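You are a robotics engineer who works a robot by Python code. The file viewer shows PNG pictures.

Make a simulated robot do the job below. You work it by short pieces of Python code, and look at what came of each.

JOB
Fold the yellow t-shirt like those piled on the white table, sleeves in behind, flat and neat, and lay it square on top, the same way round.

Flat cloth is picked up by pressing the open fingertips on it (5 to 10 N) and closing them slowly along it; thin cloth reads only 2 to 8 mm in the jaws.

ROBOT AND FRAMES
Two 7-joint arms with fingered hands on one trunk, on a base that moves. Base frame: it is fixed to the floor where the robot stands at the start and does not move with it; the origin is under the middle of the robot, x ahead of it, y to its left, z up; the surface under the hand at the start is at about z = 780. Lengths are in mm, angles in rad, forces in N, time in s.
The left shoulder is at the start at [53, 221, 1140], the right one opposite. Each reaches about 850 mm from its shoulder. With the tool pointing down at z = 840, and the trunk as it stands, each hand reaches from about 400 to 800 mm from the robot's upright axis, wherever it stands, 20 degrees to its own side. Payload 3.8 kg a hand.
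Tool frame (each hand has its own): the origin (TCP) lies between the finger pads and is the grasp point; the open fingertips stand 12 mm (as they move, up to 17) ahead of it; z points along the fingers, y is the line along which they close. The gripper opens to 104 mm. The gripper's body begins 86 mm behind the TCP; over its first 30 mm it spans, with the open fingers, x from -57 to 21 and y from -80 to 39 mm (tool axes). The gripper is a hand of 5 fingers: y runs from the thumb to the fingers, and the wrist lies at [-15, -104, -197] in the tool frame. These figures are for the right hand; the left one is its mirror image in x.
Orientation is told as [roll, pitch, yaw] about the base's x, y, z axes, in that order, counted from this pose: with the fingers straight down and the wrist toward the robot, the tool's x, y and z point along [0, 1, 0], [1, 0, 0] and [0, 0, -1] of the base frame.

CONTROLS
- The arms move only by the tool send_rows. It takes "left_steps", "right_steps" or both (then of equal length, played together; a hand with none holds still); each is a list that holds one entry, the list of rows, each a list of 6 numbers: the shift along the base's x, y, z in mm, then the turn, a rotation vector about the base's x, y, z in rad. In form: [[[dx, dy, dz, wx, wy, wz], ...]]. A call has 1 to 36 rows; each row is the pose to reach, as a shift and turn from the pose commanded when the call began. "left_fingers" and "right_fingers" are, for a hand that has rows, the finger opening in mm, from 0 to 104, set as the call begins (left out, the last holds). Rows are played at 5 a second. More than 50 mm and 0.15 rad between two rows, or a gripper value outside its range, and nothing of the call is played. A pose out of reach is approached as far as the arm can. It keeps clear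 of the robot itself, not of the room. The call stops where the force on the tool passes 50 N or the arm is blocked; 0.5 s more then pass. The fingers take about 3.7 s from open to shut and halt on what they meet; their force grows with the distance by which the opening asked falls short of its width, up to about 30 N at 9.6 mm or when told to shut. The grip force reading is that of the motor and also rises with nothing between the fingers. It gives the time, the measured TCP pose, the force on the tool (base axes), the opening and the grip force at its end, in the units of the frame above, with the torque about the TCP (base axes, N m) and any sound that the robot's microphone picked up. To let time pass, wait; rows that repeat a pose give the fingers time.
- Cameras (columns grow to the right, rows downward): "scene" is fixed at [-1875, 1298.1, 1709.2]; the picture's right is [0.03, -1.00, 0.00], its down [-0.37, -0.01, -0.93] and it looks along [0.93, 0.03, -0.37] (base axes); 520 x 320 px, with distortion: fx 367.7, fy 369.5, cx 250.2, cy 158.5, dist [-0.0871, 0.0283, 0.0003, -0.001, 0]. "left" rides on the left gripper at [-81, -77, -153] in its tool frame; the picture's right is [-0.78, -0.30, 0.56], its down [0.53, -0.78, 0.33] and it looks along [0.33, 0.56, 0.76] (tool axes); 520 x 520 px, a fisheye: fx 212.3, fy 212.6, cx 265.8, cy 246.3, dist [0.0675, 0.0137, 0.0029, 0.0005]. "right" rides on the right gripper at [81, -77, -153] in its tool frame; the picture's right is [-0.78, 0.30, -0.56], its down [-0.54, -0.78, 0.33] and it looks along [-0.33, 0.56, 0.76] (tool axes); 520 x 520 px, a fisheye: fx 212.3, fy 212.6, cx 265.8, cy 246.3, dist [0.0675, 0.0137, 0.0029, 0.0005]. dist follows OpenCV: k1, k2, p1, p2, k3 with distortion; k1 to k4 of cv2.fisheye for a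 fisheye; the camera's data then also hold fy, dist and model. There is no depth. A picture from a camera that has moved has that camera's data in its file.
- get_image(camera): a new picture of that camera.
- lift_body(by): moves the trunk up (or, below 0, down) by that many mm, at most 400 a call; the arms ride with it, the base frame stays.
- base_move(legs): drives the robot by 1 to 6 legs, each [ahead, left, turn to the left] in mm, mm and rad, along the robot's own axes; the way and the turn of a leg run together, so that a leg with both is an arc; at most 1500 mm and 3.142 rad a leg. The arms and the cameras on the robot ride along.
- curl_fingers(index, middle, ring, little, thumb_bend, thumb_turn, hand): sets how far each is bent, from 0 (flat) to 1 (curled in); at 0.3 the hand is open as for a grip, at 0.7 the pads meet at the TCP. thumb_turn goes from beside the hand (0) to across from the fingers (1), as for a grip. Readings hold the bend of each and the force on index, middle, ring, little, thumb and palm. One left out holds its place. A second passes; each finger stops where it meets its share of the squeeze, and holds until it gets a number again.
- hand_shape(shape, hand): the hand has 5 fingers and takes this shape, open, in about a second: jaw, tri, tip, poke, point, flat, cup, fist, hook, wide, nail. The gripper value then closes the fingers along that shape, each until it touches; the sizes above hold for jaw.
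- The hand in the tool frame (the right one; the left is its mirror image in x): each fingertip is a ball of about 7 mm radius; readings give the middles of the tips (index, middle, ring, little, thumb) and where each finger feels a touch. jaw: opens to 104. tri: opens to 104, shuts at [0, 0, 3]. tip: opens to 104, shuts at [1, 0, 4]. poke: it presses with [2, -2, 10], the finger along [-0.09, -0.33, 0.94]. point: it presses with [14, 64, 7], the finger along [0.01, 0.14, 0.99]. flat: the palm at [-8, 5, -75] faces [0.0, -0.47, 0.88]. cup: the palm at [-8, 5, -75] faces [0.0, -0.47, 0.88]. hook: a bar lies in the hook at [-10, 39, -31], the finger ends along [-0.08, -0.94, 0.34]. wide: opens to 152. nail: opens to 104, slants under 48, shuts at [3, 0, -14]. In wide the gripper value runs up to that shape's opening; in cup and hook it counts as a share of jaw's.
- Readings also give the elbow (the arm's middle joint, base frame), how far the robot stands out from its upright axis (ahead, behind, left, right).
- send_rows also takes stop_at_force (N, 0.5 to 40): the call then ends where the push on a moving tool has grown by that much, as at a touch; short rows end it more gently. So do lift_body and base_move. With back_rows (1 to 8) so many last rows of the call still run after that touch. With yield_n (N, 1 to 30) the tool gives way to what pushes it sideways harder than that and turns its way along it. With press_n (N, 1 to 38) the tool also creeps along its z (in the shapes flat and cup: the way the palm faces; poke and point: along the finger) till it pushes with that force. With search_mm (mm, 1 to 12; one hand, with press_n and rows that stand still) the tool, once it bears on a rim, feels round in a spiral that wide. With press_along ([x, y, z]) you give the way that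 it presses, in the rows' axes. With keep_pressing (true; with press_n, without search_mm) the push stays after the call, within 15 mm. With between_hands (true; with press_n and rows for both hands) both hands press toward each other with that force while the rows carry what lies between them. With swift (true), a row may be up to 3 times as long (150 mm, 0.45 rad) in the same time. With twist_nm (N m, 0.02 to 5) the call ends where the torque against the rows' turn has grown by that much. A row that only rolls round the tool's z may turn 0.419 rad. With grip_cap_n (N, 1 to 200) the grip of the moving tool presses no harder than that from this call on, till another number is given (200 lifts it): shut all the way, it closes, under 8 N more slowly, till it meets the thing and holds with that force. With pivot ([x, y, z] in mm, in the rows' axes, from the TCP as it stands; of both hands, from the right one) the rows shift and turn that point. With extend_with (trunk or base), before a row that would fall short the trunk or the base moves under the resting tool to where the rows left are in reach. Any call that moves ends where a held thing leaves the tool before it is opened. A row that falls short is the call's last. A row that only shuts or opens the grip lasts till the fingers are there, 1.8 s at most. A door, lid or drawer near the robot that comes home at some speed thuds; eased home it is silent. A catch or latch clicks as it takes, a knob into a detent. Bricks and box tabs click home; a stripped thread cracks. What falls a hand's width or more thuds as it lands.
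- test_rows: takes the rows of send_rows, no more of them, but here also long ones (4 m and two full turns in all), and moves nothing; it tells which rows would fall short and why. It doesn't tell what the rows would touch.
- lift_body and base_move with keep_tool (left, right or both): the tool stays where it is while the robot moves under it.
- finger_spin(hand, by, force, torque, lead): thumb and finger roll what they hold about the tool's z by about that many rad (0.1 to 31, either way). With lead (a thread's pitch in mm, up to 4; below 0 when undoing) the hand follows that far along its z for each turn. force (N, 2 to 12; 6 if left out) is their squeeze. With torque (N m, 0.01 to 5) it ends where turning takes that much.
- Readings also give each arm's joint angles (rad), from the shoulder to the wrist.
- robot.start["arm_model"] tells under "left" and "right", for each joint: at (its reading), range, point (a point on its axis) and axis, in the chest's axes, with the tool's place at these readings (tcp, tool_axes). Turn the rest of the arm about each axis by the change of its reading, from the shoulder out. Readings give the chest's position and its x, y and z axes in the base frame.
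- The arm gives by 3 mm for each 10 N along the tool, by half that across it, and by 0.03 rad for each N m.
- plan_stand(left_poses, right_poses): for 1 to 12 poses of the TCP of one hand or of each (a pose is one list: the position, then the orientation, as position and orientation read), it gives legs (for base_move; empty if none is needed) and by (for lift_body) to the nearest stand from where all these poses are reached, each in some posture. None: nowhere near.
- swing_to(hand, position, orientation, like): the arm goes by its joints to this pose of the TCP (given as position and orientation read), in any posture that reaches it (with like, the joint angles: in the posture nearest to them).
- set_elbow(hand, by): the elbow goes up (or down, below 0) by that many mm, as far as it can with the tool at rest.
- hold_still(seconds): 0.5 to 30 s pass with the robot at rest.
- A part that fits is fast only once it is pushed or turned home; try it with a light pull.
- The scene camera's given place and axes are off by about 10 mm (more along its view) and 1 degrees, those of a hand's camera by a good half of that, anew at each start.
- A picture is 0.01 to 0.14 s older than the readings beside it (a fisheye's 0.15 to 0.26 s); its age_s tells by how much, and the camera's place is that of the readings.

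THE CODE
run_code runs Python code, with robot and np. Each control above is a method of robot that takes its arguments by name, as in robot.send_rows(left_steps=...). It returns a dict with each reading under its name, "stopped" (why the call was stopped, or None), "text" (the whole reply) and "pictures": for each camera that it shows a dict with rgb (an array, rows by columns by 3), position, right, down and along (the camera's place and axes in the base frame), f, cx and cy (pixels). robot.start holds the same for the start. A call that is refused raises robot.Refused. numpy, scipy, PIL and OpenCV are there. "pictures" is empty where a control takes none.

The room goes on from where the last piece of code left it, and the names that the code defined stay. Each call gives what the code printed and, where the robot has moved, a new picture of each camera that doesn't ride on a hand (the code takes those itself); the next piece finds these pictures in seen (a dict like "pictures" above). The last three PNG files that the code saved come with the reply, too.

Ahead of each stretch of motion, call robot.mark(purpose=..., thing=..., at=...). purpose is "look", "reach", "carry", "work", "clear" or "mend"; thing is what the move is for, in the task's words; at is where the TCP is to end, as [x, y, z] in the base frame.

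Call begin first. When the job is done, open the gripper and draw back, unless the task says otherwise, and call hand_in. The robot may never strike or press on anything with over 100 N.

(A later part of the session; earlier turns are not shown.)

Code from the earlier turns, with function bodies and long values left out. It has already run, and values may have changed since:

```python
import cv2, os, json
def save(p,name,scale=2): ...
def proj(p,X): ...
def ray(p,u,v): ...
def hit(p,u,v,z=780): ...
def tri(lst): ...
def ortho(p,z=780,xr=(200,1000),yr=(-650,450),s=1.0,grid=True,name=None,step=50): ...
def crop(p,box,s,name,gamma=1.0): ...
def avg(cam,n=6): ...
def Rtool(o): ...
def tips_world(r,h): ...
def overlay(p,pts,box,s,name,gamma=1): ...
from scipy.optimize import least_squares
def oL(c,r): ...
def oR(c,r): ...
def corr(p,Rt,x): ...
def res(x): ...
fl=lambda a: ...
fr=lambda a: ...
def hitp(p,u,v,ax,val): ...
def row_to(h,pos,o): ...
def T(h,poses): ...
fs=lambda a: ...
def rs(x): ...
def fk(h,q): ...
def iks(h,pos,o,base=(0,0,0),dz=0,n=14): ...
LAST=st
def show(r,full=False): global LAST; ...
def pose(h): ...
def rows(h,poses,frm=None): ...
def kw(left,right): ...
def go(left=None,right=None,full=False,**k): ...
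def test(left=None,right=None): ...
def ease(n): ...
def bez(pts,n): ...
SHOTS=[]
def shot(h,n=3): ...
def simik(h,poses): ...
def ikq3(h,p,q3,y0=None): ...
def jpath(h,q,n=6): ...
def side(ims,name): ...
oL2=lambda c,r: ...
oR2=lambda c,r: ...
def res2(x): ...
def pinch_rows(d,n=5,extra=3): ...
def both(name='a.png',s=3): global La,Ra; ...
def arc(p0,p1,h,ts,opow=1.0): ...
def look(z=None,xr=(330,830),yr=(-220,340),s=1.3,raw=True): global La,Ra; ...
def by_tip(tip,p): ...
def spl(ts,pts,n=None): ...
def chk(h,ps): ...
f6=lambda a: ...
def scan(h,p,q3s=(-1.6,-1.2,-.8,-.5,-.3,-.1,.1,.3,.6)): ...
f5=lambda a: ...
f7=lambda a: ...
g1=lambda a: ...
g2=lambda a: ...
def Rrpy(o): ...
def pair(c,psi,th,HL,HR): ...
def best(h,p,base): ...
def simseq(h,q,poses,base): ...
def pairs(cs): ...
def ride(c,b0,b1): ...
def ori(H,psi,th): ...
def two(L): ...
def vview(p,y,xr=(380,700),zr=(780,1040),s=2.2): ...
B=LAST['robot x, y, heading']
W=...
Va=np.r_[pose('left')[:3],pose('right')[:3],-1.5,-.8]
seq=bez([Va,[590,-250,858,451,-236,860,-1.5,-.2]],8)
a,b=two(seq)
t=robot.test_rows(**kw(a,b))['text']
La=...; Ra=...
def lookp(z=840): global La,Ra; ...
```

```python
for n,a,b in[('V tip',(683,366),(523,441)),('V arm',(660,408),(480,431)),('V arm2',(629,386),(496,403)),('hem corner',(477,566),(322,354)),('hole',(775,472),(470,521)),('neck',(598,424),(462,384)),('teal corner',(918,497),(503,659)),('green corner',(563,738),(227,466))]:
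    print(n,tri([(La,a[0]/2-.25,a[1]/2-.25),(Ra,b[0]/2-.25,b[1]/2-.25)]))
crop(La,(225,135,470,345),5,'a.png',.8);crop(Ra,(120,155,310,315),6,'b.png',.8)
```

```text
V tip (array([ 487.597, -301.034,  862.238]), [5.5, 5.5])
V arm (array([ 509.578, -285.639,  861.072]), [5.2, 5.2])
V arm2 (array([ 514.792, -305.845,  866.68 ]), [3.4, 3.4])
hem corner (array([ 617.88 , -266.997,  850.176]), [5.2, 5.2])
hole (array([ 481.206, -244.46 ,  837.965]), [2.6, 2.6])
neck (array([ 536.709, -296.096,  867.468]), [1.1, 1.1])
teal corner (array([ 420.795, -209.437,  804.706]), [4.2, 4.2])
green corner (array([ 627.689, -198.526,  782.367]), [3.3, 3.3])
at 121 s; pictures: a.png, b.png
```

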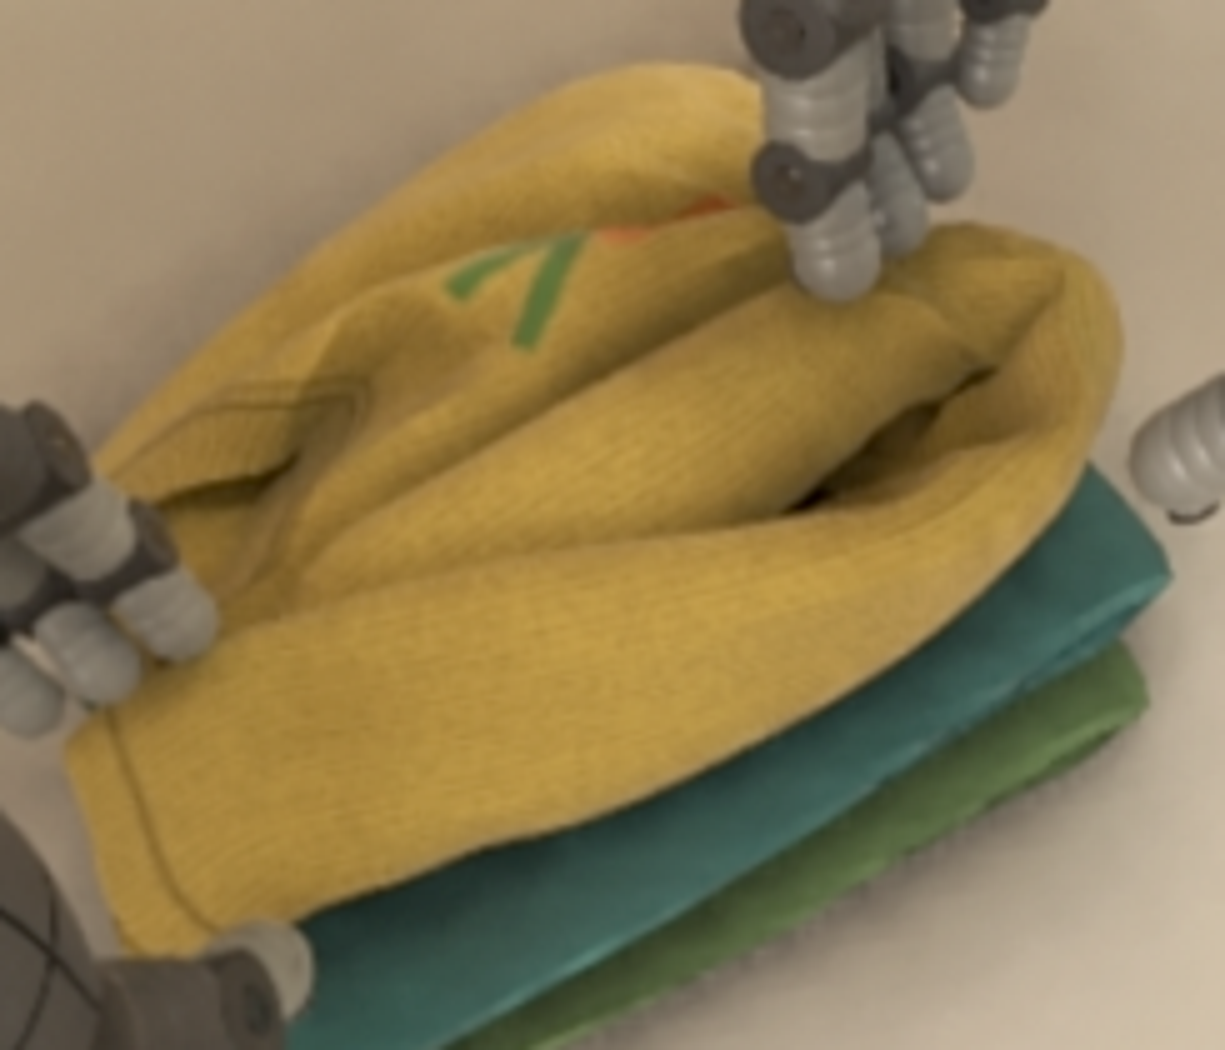

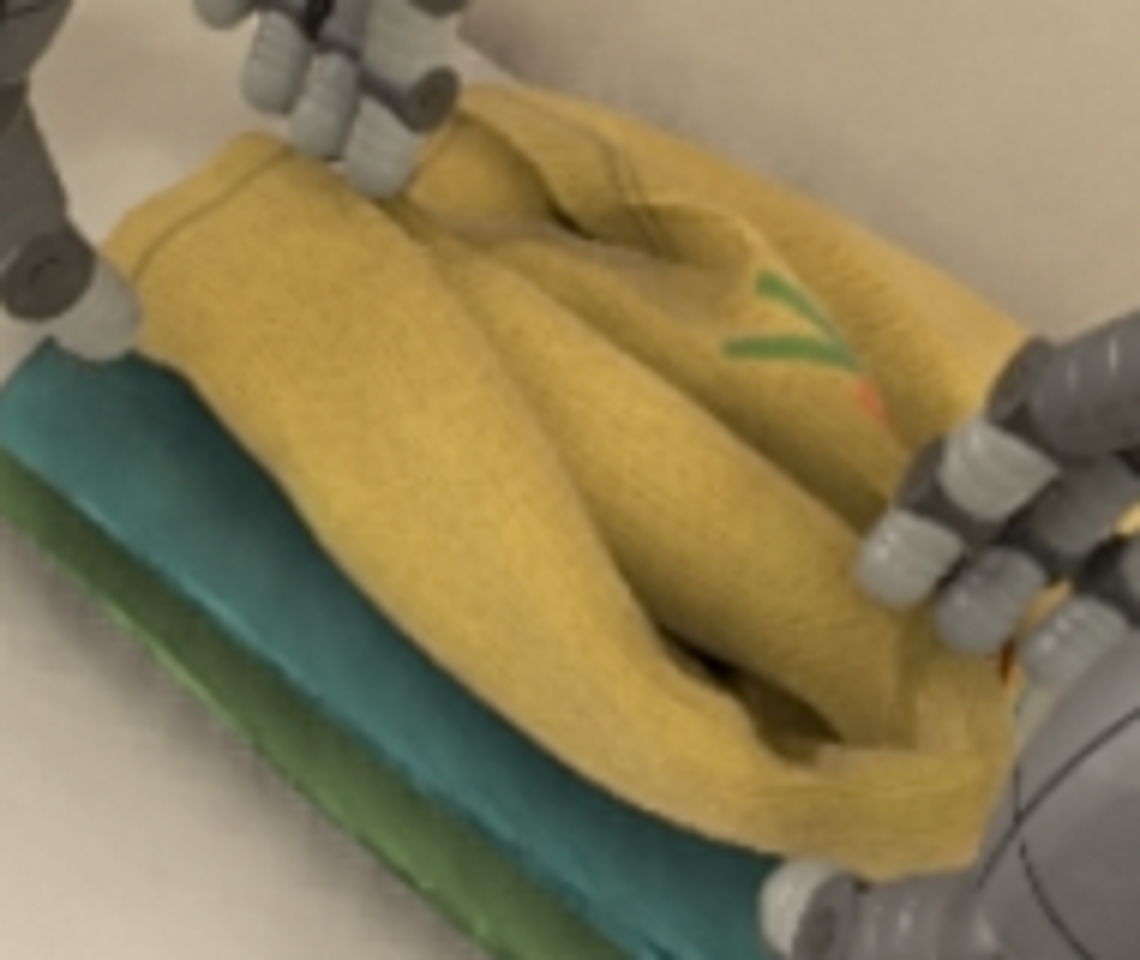

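```python
ml=np.array([11.3,53,4.]);mr=np.array([-11.3,53,4.])
def tp(h,m):p=pose(h);return np.r_[p[:3]+Rtool(p[3:])@m,p[3:]]
ts_=[0,9,13,17,22,26,31]
oL_=[-.15,-.08,-1.6];oR_=[.2,-.08,-1.33]
pl=[by_tip(ml,p) for p in spl(ts_,[tp('left',ml),[590,-292,876,*oL_],[590,-290,848,*oL_],[590,-255,842,*oL_],[590,-205,837,*oL_],[590,-182,852,*oL_],[596,-200,935,-.15,-.05,-1.6]])]
pr=[by_tip(mr,p) for p in spl(ts_,[tp('right',mr),[456,-290,878,*oR_],[456,-288,850,*oR_],[455,-255,844,*oR_],[454,-205,839,*oR_],[454,-182,854,*oR_],[450,-200,935,.2,-.05,-1.28]])]
chk('left',pl);chk('right',pr)
t=robot.test_rows(**kw(pl,pr))['text'];print(t.split('\n')[0])
for h,pp in(('left',pl),('right',pr)):
    for k in simseq(h,np.array(LAST[h+'_joint angles']),pp,B)[2::4]:print(h,k[0].round(2),*k[1:])
```

```text
left max step [24.602  0.022]
right max step [24.073  0.023]
every row is in reach
left [ 1.29  0.67 -1.07  1.05  1.81 -1.08 -0.75] [ 431.  142. 1051.] 0.0 0.0
left [ 1.32  0.69 -1.1   1.09  1.76 -1.09 -0.67] [ 433.  144. 1058.] 0.0 0.0
left [ 1.3   0.68 -1.1   1.09  1.76 -1.08 -0.68] [ 432.  144. 1054.] 0.0 0.0
left [ 1.26  0.72 -1.1   1.11  1.77 -1.05 -0.71] [ 430.  157. 1046.] 0.0 0.0
left [ 1.2   0.85 -1.08  1.24  1.81 -1.04 -0.73] [ 428.  197. 1045.] 0.0 0.0
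left [ 1.14  0.96 -1.05  1.32  1.85 -1.04 -0.76] [ 423.  230. 1049.] 0.0 0.0
left [ 1.16  1.02 -1.04  1.38  1.87 -1.07 -0.74] [ 422.  244. 1059.] 0.0 0.0
left [ 1.33  0.96 -1.03  1.35  1.82 -1.23 -0.61] [ 433.  223. 1082.] 0.0 0.0
right [ 1.34 -0.03 -1.45  1.44  0.38 -1.81  1.98] [ 105. -323. 1036.] 0.0 0.0
right [ 1.35 -0.03 -1.41  1.42  0.42 -1.8   1.96] [ 105. -324. 1038.] 0.0 0.0
right [ 1.33 -0.03 -1.42  1.4   0.41 -1.78  1.97] [ 104. -322. 1033.] 0.0 0.0
right [ 1.3  -0.06 -1.45  1.38  0.39 -1.77  2.  ] [ 106. -312. 1025.] 0.0 0.0
right [ 1.28 -0.15 -1.48  1.34  0.38 -1.81  2.05] [ 117. -287. 1021.] 0.0 0.0
right [ 1.27 -0.24 -1.49  1.29  0.37 -1.84  2.08] [ 126. -261. 1021.] 0.0 0.0
right [ 1.29 -0.28 -1.47  1.3   0.38 -1.89  2.08] [ 132. -253. 1029.] 0.0 0.0
right [ 1.39 -0.21 -1.34  1.44  0.46 -1.97  1.97] [ 133. -281. 1056.] 0.0 0.0
at 121 s; pictures: scene
```

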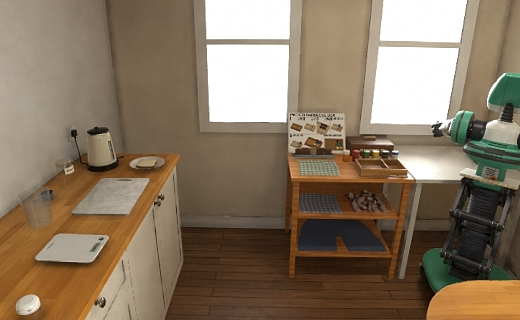

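```python
robot.mark(purpose='work',thing='folded yellow t-shirt, smooth out the doubled edge',at=list(pl[-1][:3]))
r=go(pl,pr,left_fingers=92,right_fingers=92)
lookp(835)
```

```text
t 127.7 stopped None base [-31.9, 27.4, -0.689] out [660.0, 380.0, 520.0, 340.0] chest [-19.3, 18.2, 1144.8] [0.7625, -0.6294, -0.15]
left [587.7, -146.2, 937.8] [-0.146, -0.056, -1.601] F [-0.4, 0.3, 0.3] w 93.1 gf 0.1 ff [0.0, 0.0, 0.1, 0.0, 0.0, 0.1] 
    q [1.353, 0.977, -1.068, 1.353, 1.845, -1.208, -0.618] elbow [433.0, 225.8, 1086.0]
right [444.7, -145.1, 939.2] [0.206, -0.045, -1.28] F [1.0, 0.2, 0.1] w 91.6 gf 0.0 ff [0.0, 0.0, 0.0, 0.0, 0.0, 0.0] 
    q [1.663, -0.171, -1.562, 1.443, 0.829, -1.827, 2.173] elbow [138.0, -296.9, 1123.1]
at 128 s; pictures: scene, a.png, b.png, c.png
```

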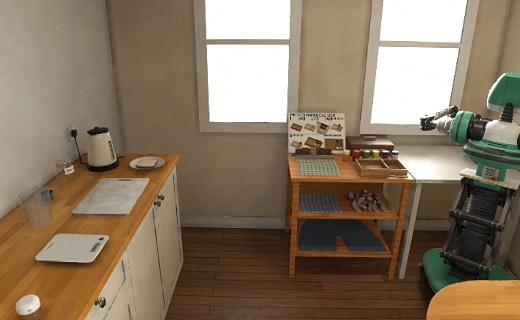

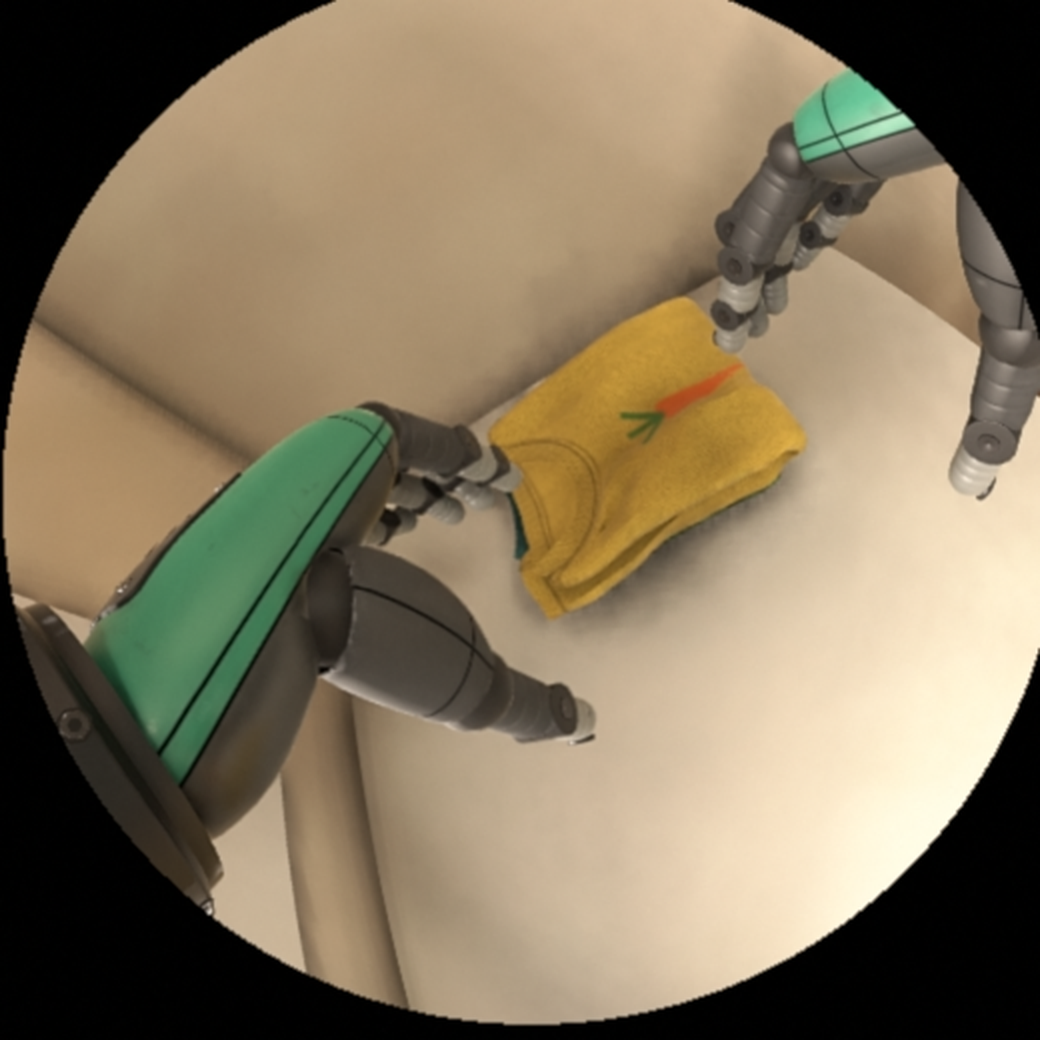

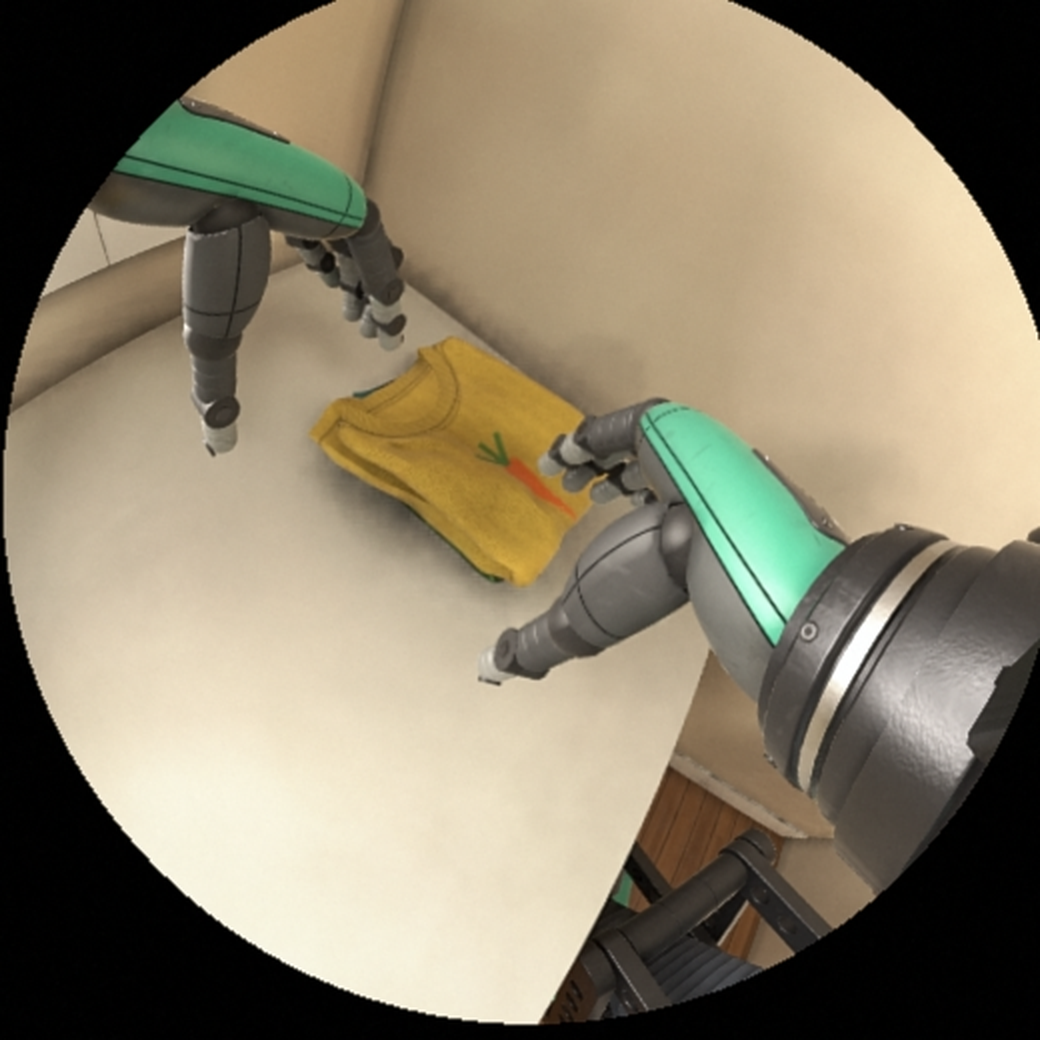

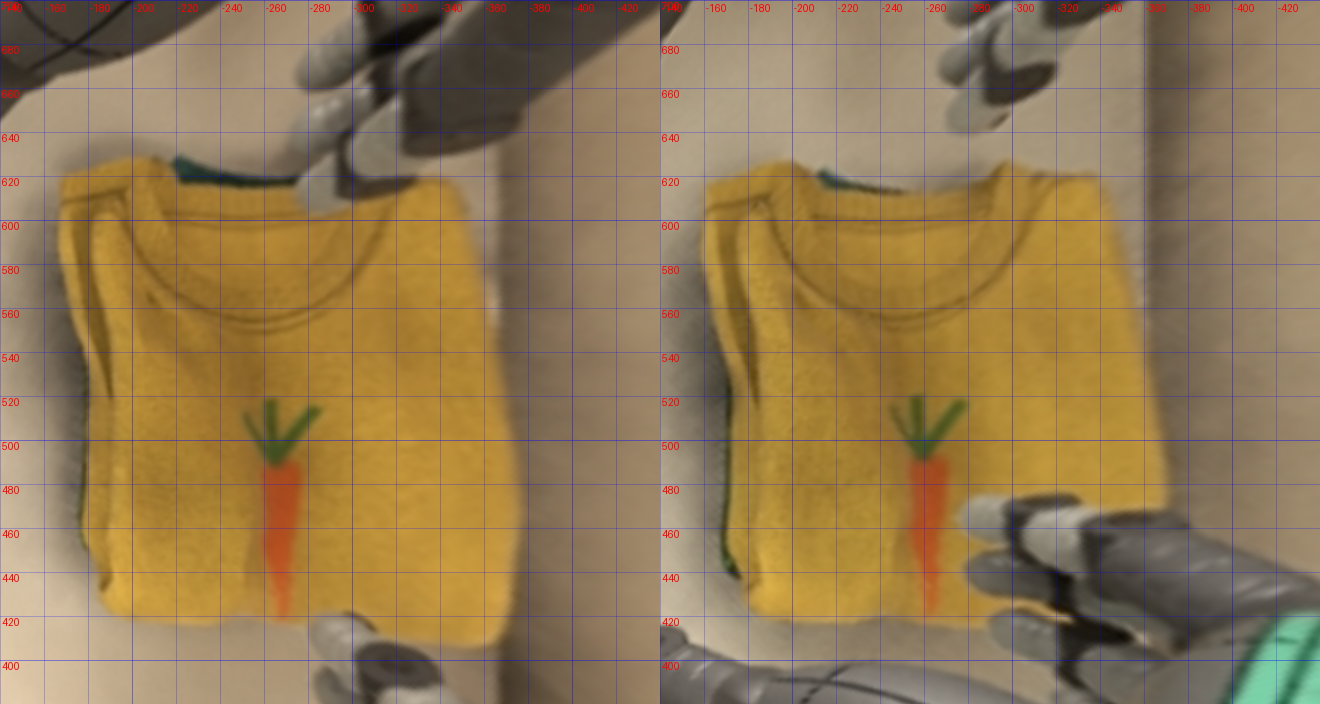

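```python
La=shot('left',8);Ra=shot('right',8);L6,R6=La,Ra
crop(La,(230,135,420,320),6,'a.png',.9);crop(Ra,(145,155,310,305),7,'b.png',.9)
os.remove('c.png')
```

```text
at 128 s; pictures: a.png, b.png
```

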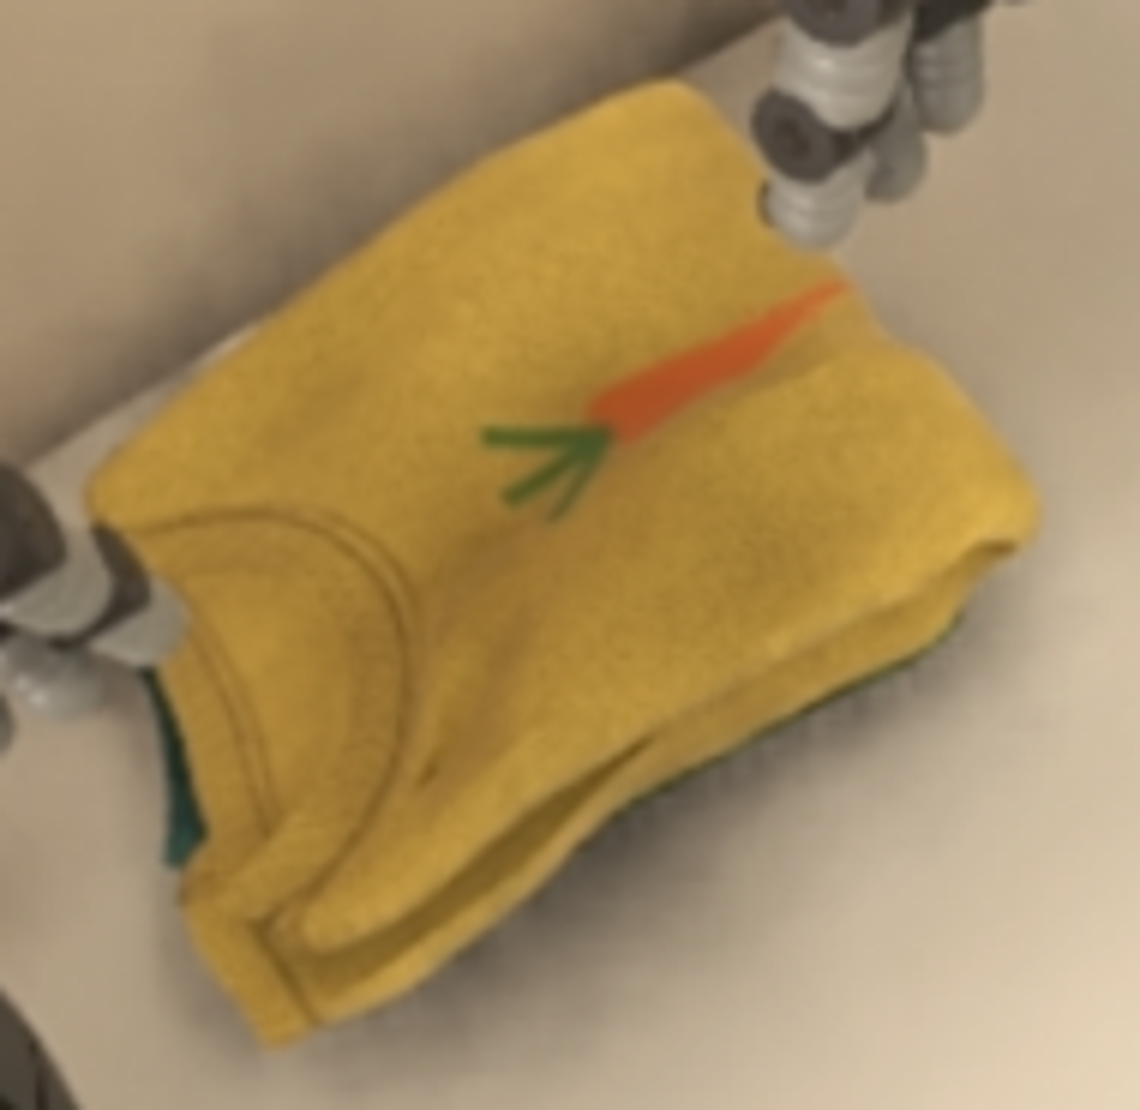

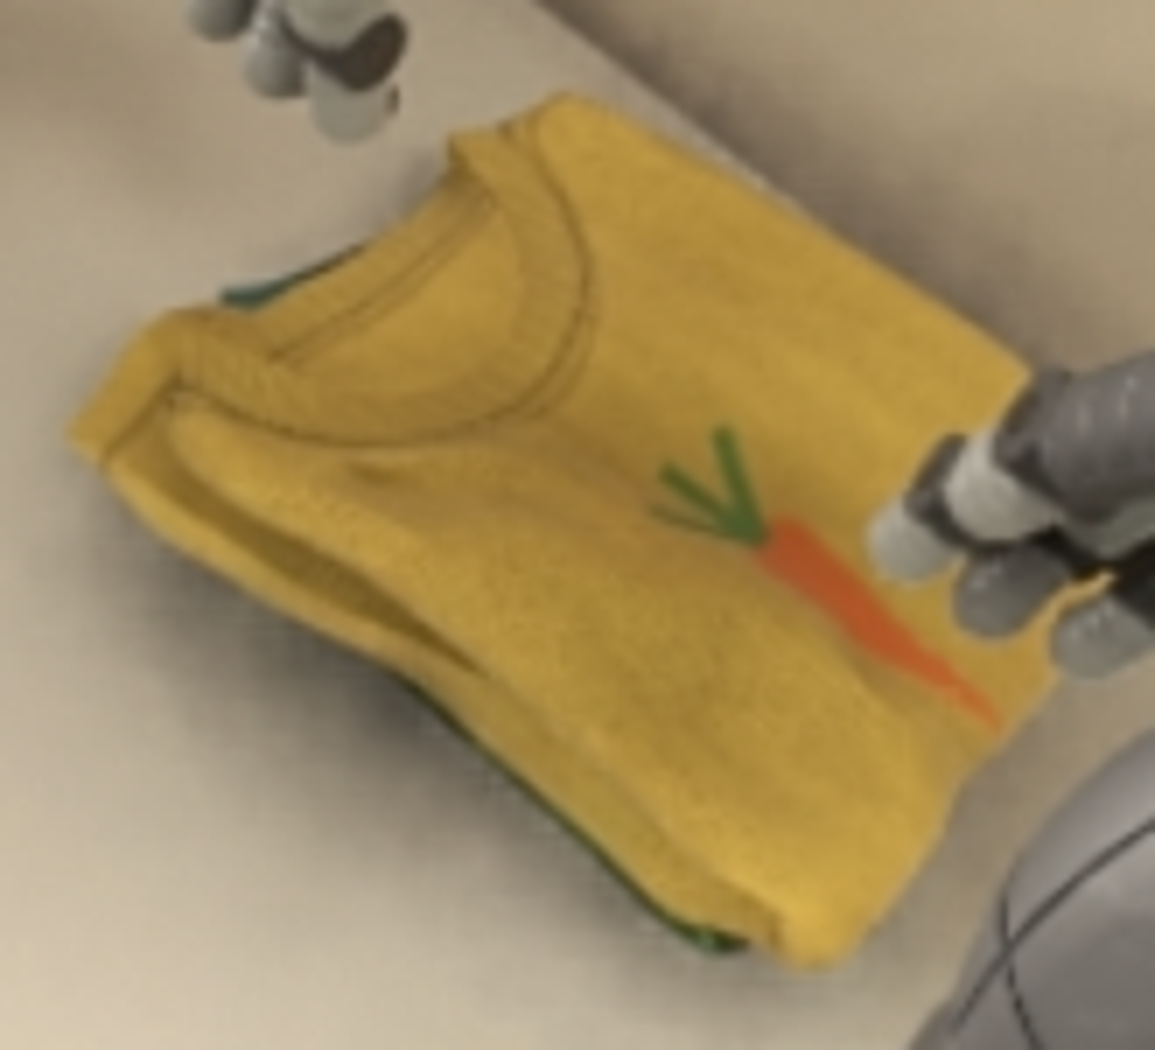

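```python
fa=lambda a:np.array(a)/6+[230,135]-.5;fb=lambda a:np.array(a)/7+[145,155]-.5;f2=lambda a:np.array(a)/2-.25
M={'leafR':((484,436),(722,428)),'leafM':((505,500),(664,467)),'leafL':((551,518),(654,511)),'carrot':((612,433),(763,540)),'carrot tip':((845,287),(998,724)),'hem corner':((272,1048),(68,437)),'hem stitch':((313,1025),(101,462)),'seam':((262,925),(172,385)),'pucker':((430,775),(385,477)),'teal tip':((168,866),(222,295)),'gap end':((650,742),(478,670)),'shoulder R':((88,495),(565,93)),'fold L':((1035,520),(815,965)),'loop':((1010,548),(775,945))}
def rl(e):
    A=corr(L6,np.eye(3),e[:6]);Bc=corr(R6,np.eye(3),e[6:]);out=[]
    for n,(a,b) in M.items():
        if n in('shoulder R','fold L','loop','gap end'):continue
        d1=ray(A,*fa(a));d2=ray(Bc,*fb(b));nn=np.cross(d1,d2);out.append((A['position']-Bc['position'])@nn/np.linalg.norm(nn)/1.)
    out+=list((proj(A,[640,-234,808])-fa(M['teal tip'][0]))/2)+list((proj(Bc,[640,-234,808])-fb(M['teal tip'][1]))/2)
    out+=list((proj(A,[211,-431,779])-f2((833,247)))/1.5)
    out+=[(hit(A,*f2(u),779)[1]+431)/3 for u in[(440,436),(715,285)]]+[(hit(Bc,*fb(u),779)[1]+431)/3 for u in[(535,0),(760,178)]]
    out+=[(hit(Bc,*f2(u),779)[0]-211)/2 for u in[(708,655),(540,1020)]]+[(hit(A,*f2((975,342)),779)[0]-211)/3]
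    return np.r_[out,e/([3,3,3,.008,.008,.008]*2)]
s=least_squares(rl,np.zeros(12),x_scale=[1,1,1,.003,.003,.003]*2);print(s.x,s.fun.round(1))
A6=corr(L6,np.eye(3),s.x[:6]);B6=corr(R6,np.eye(3),s.x[6:])
for n,(a,b) in M.items():print(n,tri([(A6,*fa(a)),(B6,*fb(b))]))
def ncc_height(A,Bc,xr=(400,650),yr=(-400,-150),zs=np.arange(805,870,1.5)):
    sc=[]
    for z in zs:
        a=np.asarray(ortho(A,z=z,xr=xr,yr=yr,s=1,grid=False)).astype(np.float32);b=np.asarray(ortho(Bc,z=z,xr=xr,yr=yr,s=1,grid=False)).astype(np.float32)
        a=np.log(a[...,0]+a[...,1]+10);b=np.log(b[...,0]+b[...,1]+10)
        hp=lambda u:cv2.GaussianBlur(u,(0,0),1)-cv2.GaussianBlur(u,(0,0),5)
        a=hp(a);b=hp(b);g=lambda u:cv2.GaussianBlur(u,(0,0),8)
        sc.append(g(a*b)/np.sqrt(g(a*a)*g(b*b)+1e-9))
    sc=np.array(sc);return zs[sc.argmax(0)],sc.max(0)
Hh,Cc=ncc_height(A6,B6)
print('y   ',np.arange(-160,-400,-20))
for x in range(630,405,-20):print(x,' '.join('%4d'%Hh[650-x,-150-y] if Cc[650-x,-150-y]>.6 else '   .' for y in range(-160,-400,-20)))
side([ortho(A6,z=838,xr=(380,700),yr=(-440,-140),s=2.2,step=20),ortho(B6,z=838,xr=(380,700),yr=(-440,-140),s=2.2,step=20)],'c.png')
```

```text
[ 2.59  -1.318 -4.41  -0.005  0.013  0.033  2.937 -3.963 -0.    -0.006  0.004  0.01 ] [-0.1  0.3  1.2  0.3  1.5  0.4  0.5  1.6 -2.7 -1.7  0.2 -0.7  0.4  0.5 -4.8 -4.4 -1.9  0.1 -0.7 -0.8  0.3 -0.9 -0.1  0.9 -0.4 -1.5 -0.6  1.6  4.1
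  1.  -1.3 -0.  -0.8  0.5  1.3]
leafR (array([ 521.363, -279.297,  840.742]), [0.1, 0.1])
leafM (array([ 524.588, -261.902,  836.852]), [0.2, 0.2])
leafL (array([ 517.824, -248.165,  840.057]), [0.6, 0.6])
carrot (array([ 495.291, -262.029,  839.896]), [0.1, 0.1])
carrot tip (array([ 424.033, -274.499,  830.445]), [0.7, 0.7])
hem corner (array([ 622.696, -168.809,  826.676]), [0.2, 0.2])
hem stitch (array([ 611.551, -168.811,  829.316]), [0.2, 0.2])
seam (array([ 613.302, -191.191,  836.392]), [0.8, 0.8])
pucker (array([ 567.635, -211.467,  830.19 ]), [1.3, 1.3])
teal tip (array([ 639.012, -229.745,  813.725]), [0.9, 0.9])
gap end (array([ 522.075, -196.194,  823.217]), [0.2, 0.2])
shoulder R (array([ 624.157, -338.366,  836.098]), [2.2, 2.2])
fold L (array([ 424.958, -196.024,  825.48 ]), [2.1, 2.1])
loop (array([ 434.795, -191.863,  828.426]), [2.0, 2.0])
y    [-160 -180 -200 -220 -240 -260 -280 -300 -320 -340 -360 -380]
630    .  829    .  823  820  818    .    .    .    .    .    .
610  827  830  832  829  823  820    .    .    .    .    .    .
590  815  821  836  835  832  829  832  829  823  812    .    .
570  817  812  838  838  835  836  838  833  827    .    .    .
550  812  808  814  841  836  836  841  850    .    .    .  811
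530  805  805  811  806  839  836  839  835  869  868  854  814
510  805  805  805  805  838  835  839  833  869  866  854  836
490  806    .    .    .  842  835  835    .  869  869  859  841
470    .    .    .  806  863  844  821    .    .    .    .    .
450    .    .    .  805    .    .    .    .    .    .    .    .
430    .    .    .  832  833    .    .    .    .    .    .    .
410    .    .    .  829  829  827    .    .    .    .    .    .
at 128 s; pictures: c.png
```

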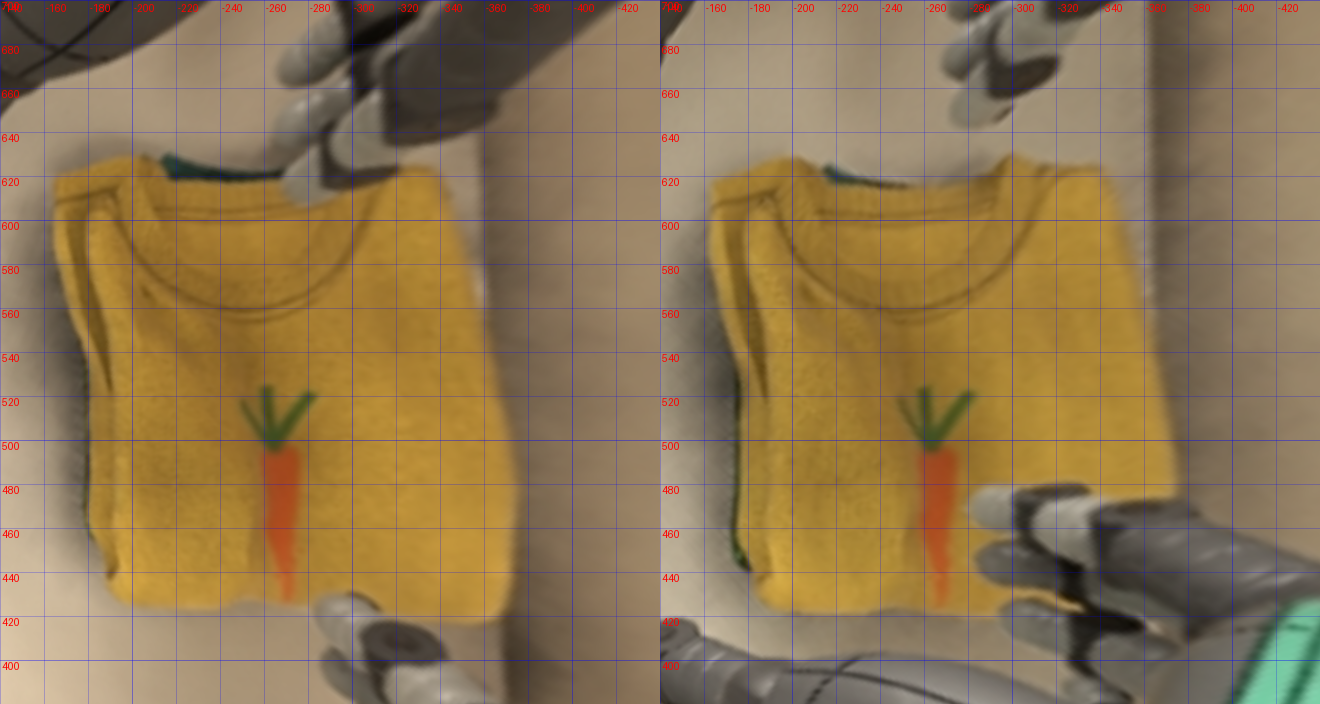

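```python
lookp(835)
print(pose('left'),pose('right'))
```

```text
[ 587.7   -146.2    937.8     -0.146   -0.056   -1.601] [ 444.7   -145.1    939.2      0.206   -0.045   -1.28 ]
at 128 s; pictures: a.png, b.png, c.png
```

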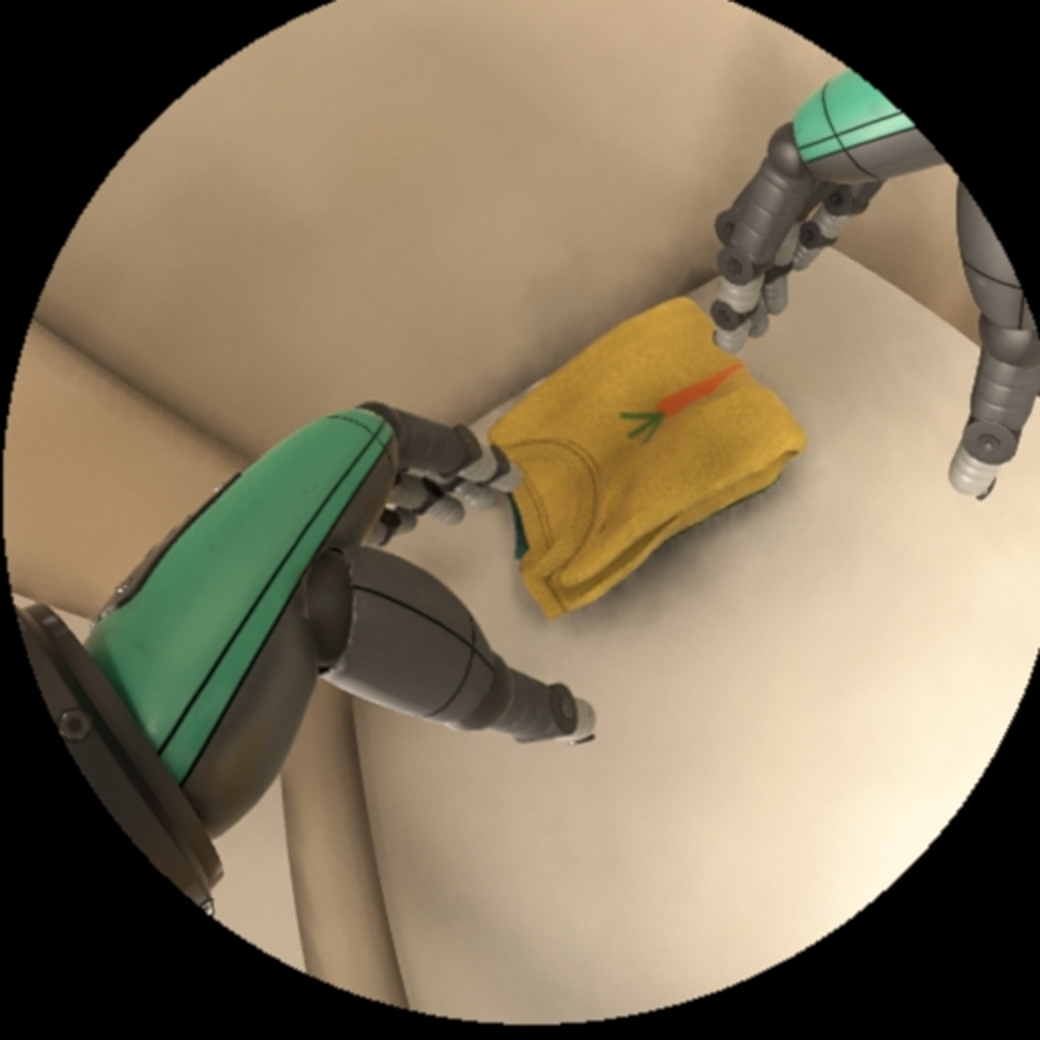

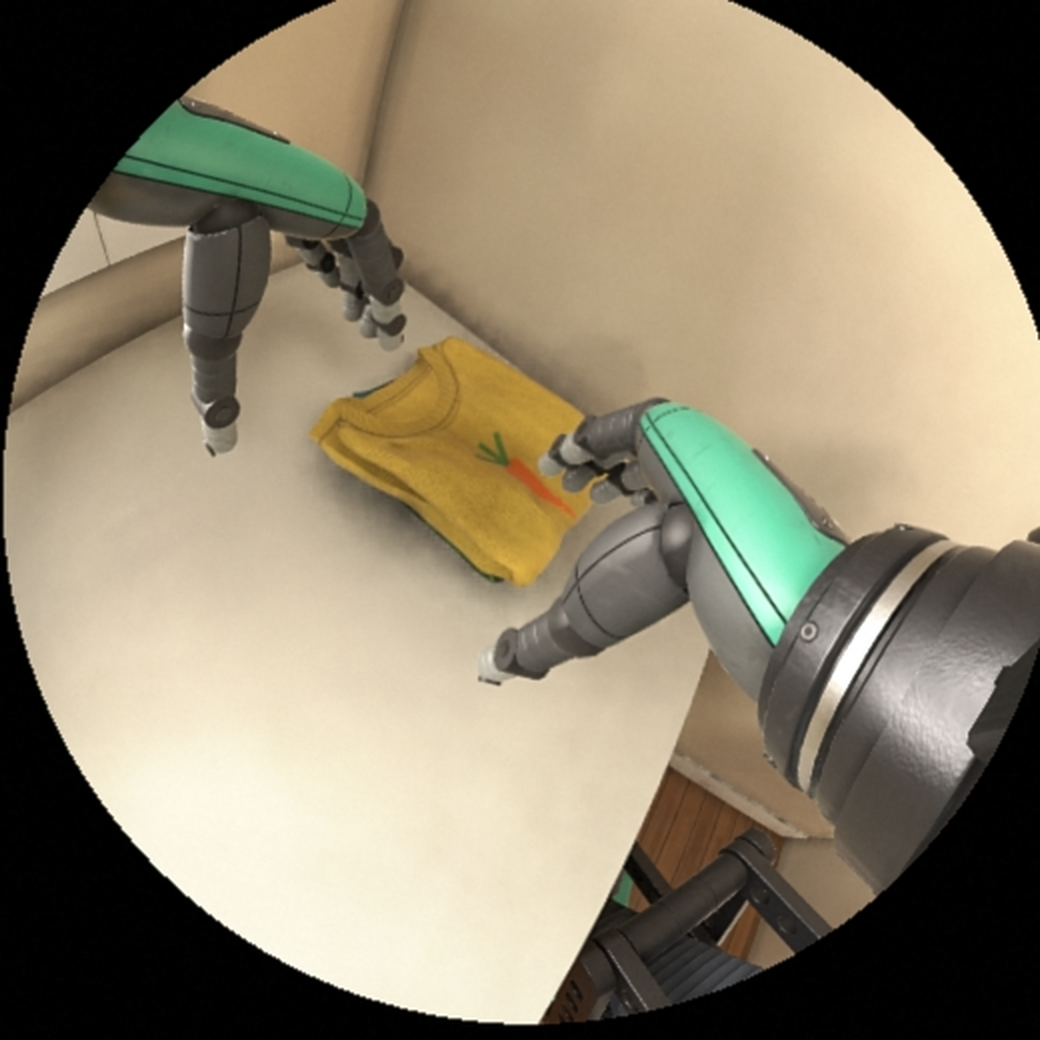

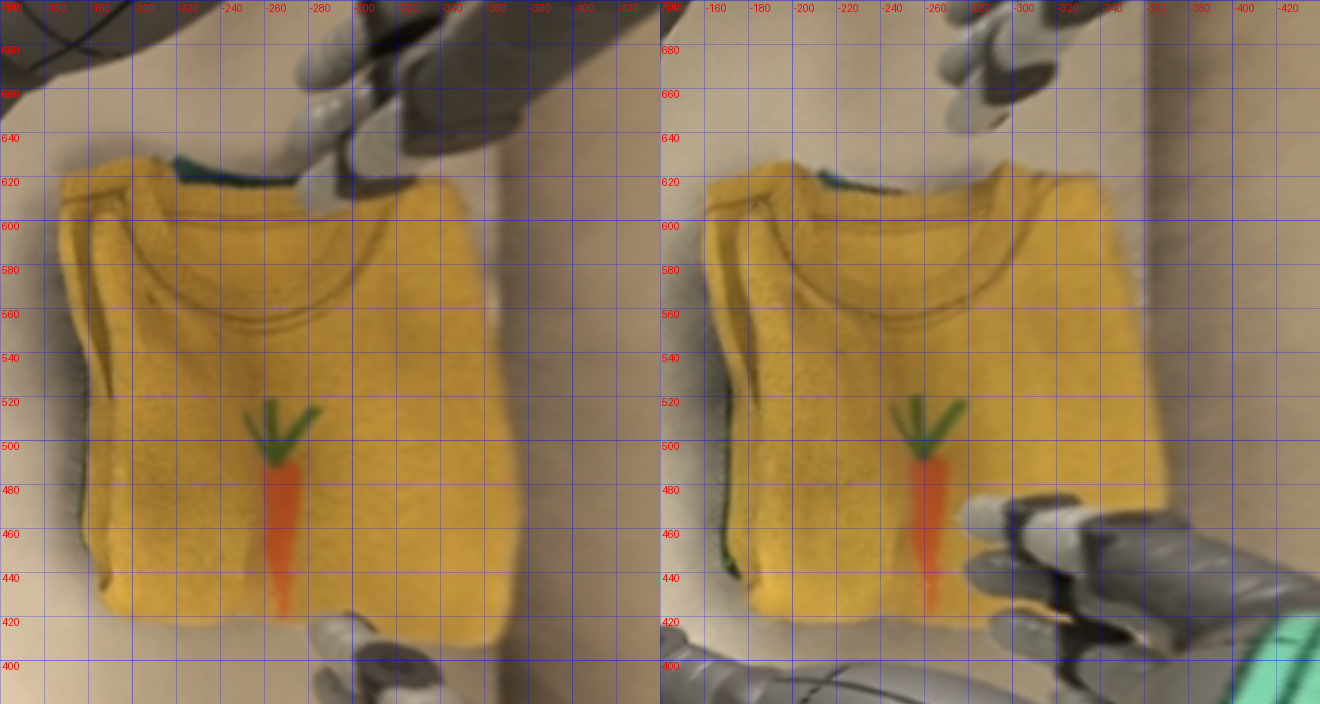

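```python
print(len(SHOTS))
for i,s in enumerate(SHOTS): print(i,s['h'],np.round(s['position']),end=' | ')
print()
print(np.round(A6['position'],1),np.round(La['position'],1),np.round(B6['position'],1),np.round(Ra['position'],1))
a=crop(La,(230,135,420,325),4,'t1.png');b=crop(Ra,(140,150,330,340),4,'t2.png')
side([a,b],'a.png')
side([ortho(A6,z=833,xr=(380,700),yr=(-440,-140),s=2.2,step=20),ortho(B6,z=833,xr=(380,700),yr=(-440,-140),s=2.2,step=20)],'b.png')
S=avg('scene');print(type(S))
save(S,'c.png')
```

```text
78
0 left [ 357.  233. 1190.] | 1 right [ 372.   28. 1201.] | 2 left [ 310.   66. 1012.] | 3 right [ 316.  -41. 1035.] | 4 left [306.  62. 931.] | 5 right [309. -44. 949.] | 6 left [317.  68. 931.] | 7 right [322. -44. 950.] | 8 left [ 401.   83. 1023.] | 9 right [387. -44. 999.] | 10 left [524.  94. 959.] | 11 right [474. -45. 988.] | 12 left [512.  93. 962.] | 13 right [477. -45. 993.] | 14 left [ 564.   78. 1025.] | 15 right [ 528.  -44. 1048.] | 16 left [ 565.   81. 1025.] | 17 right [ 528.  -42. 1048.] | 18 left [660. 109. 931.] | 19 right [587. -48. 948.] | 20 left [653. 113. 931.] | 21 right [577. -47. 948.] | 22 left [ 550.   84. 1003.] | 23 right [513. -48. 958.] | 24 left [448.  33. 902.] | 25 right [437. -49. 896.] | 26 left [456.  36. 926.] | 27 right [446. -48. 926.] | 28 left [ 409.   38. 1071.] | 29 right [ 395.  -76. 1069.] | 30 left [511. -90. 982.] | 31 right [ 398. -209. 1003.] | 32 left [511. -90. 933.] | 33 right [ 397. -207.  951.] | 34 left [507. -78. 934.] | 35 right [ 398. -195.  952.] | 36 left [ 511.   -6. 1025.] | 37 right [ 401. -129. 1054.] | 38 left [532. 326. 941.] | 39 right [ 407.  186. 1002.] | 40 left [530. 315. 952.] | 41 right [405. 173. 999.] | 42 left [ 498.  246. 1080.] | 43 right [ 379.   89. 1087.] | 44 left [538. 223.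 999.] | 45 right [ 507.  130. 1023.] | 46 left [534. 215. 945.] | 47 right [505. 135. 970.] | 48 left [522. 214. 945.] | 49 right [493. 134. 971.] | 50 left [ 471.  215. 1012.] | 51 right [ 435.  135. 1029.] | 52 left [ 484.  197. 1105.] | 53 right [ 433.  126. 1117.] | 54 left [ 440. -141. 1105.] | 55 right [ 356. -164. 1116.] | 56 left [ 531. -243. 1002.] | 57 right [ 449. -194. 1006.] | 58 left [ 531. -243. 1002.] | 59 right [ 449. -194. 1006.] | 60 left [ 541.  -43. 1061.] | 61 right [ 457.    5. 1055.] | 62 left [ 535. -230.  974.] | 63 right [ 453. -187.  987.] | 64 left [ 538. -249.  981.] | 65 right [ 455. -207.  979.] | 66 left [ 540. -113.  919.] | 67 right [459. -58. 920.] | 68 left [ 545. -159.  992.] | 69 right [ 463. -106. 1012.] | 70 left [ 546. -151.  996.] | 71 right [ 460. -100. 1016.] | 72 left [ 535.  -75. 1081.] | 73 right [ 462.  -40. 1108.] | 74 left [ 535.  -75. 1081.] | 75 right [ 462.  -40. 1108.] | 76 left [ 535.  -75. 1081.] | 77 right [ 462.  -40. 1108.] | 
[ 537.6  -76.4 1076.4] [ 535.   -75.1 1080.8] [ 465.1  -43.6 1107.8] [ 462.2  -39.7 1107.8]
<class 'dict'>
at 128 s; pictures: a.png, b.png, c.png
```

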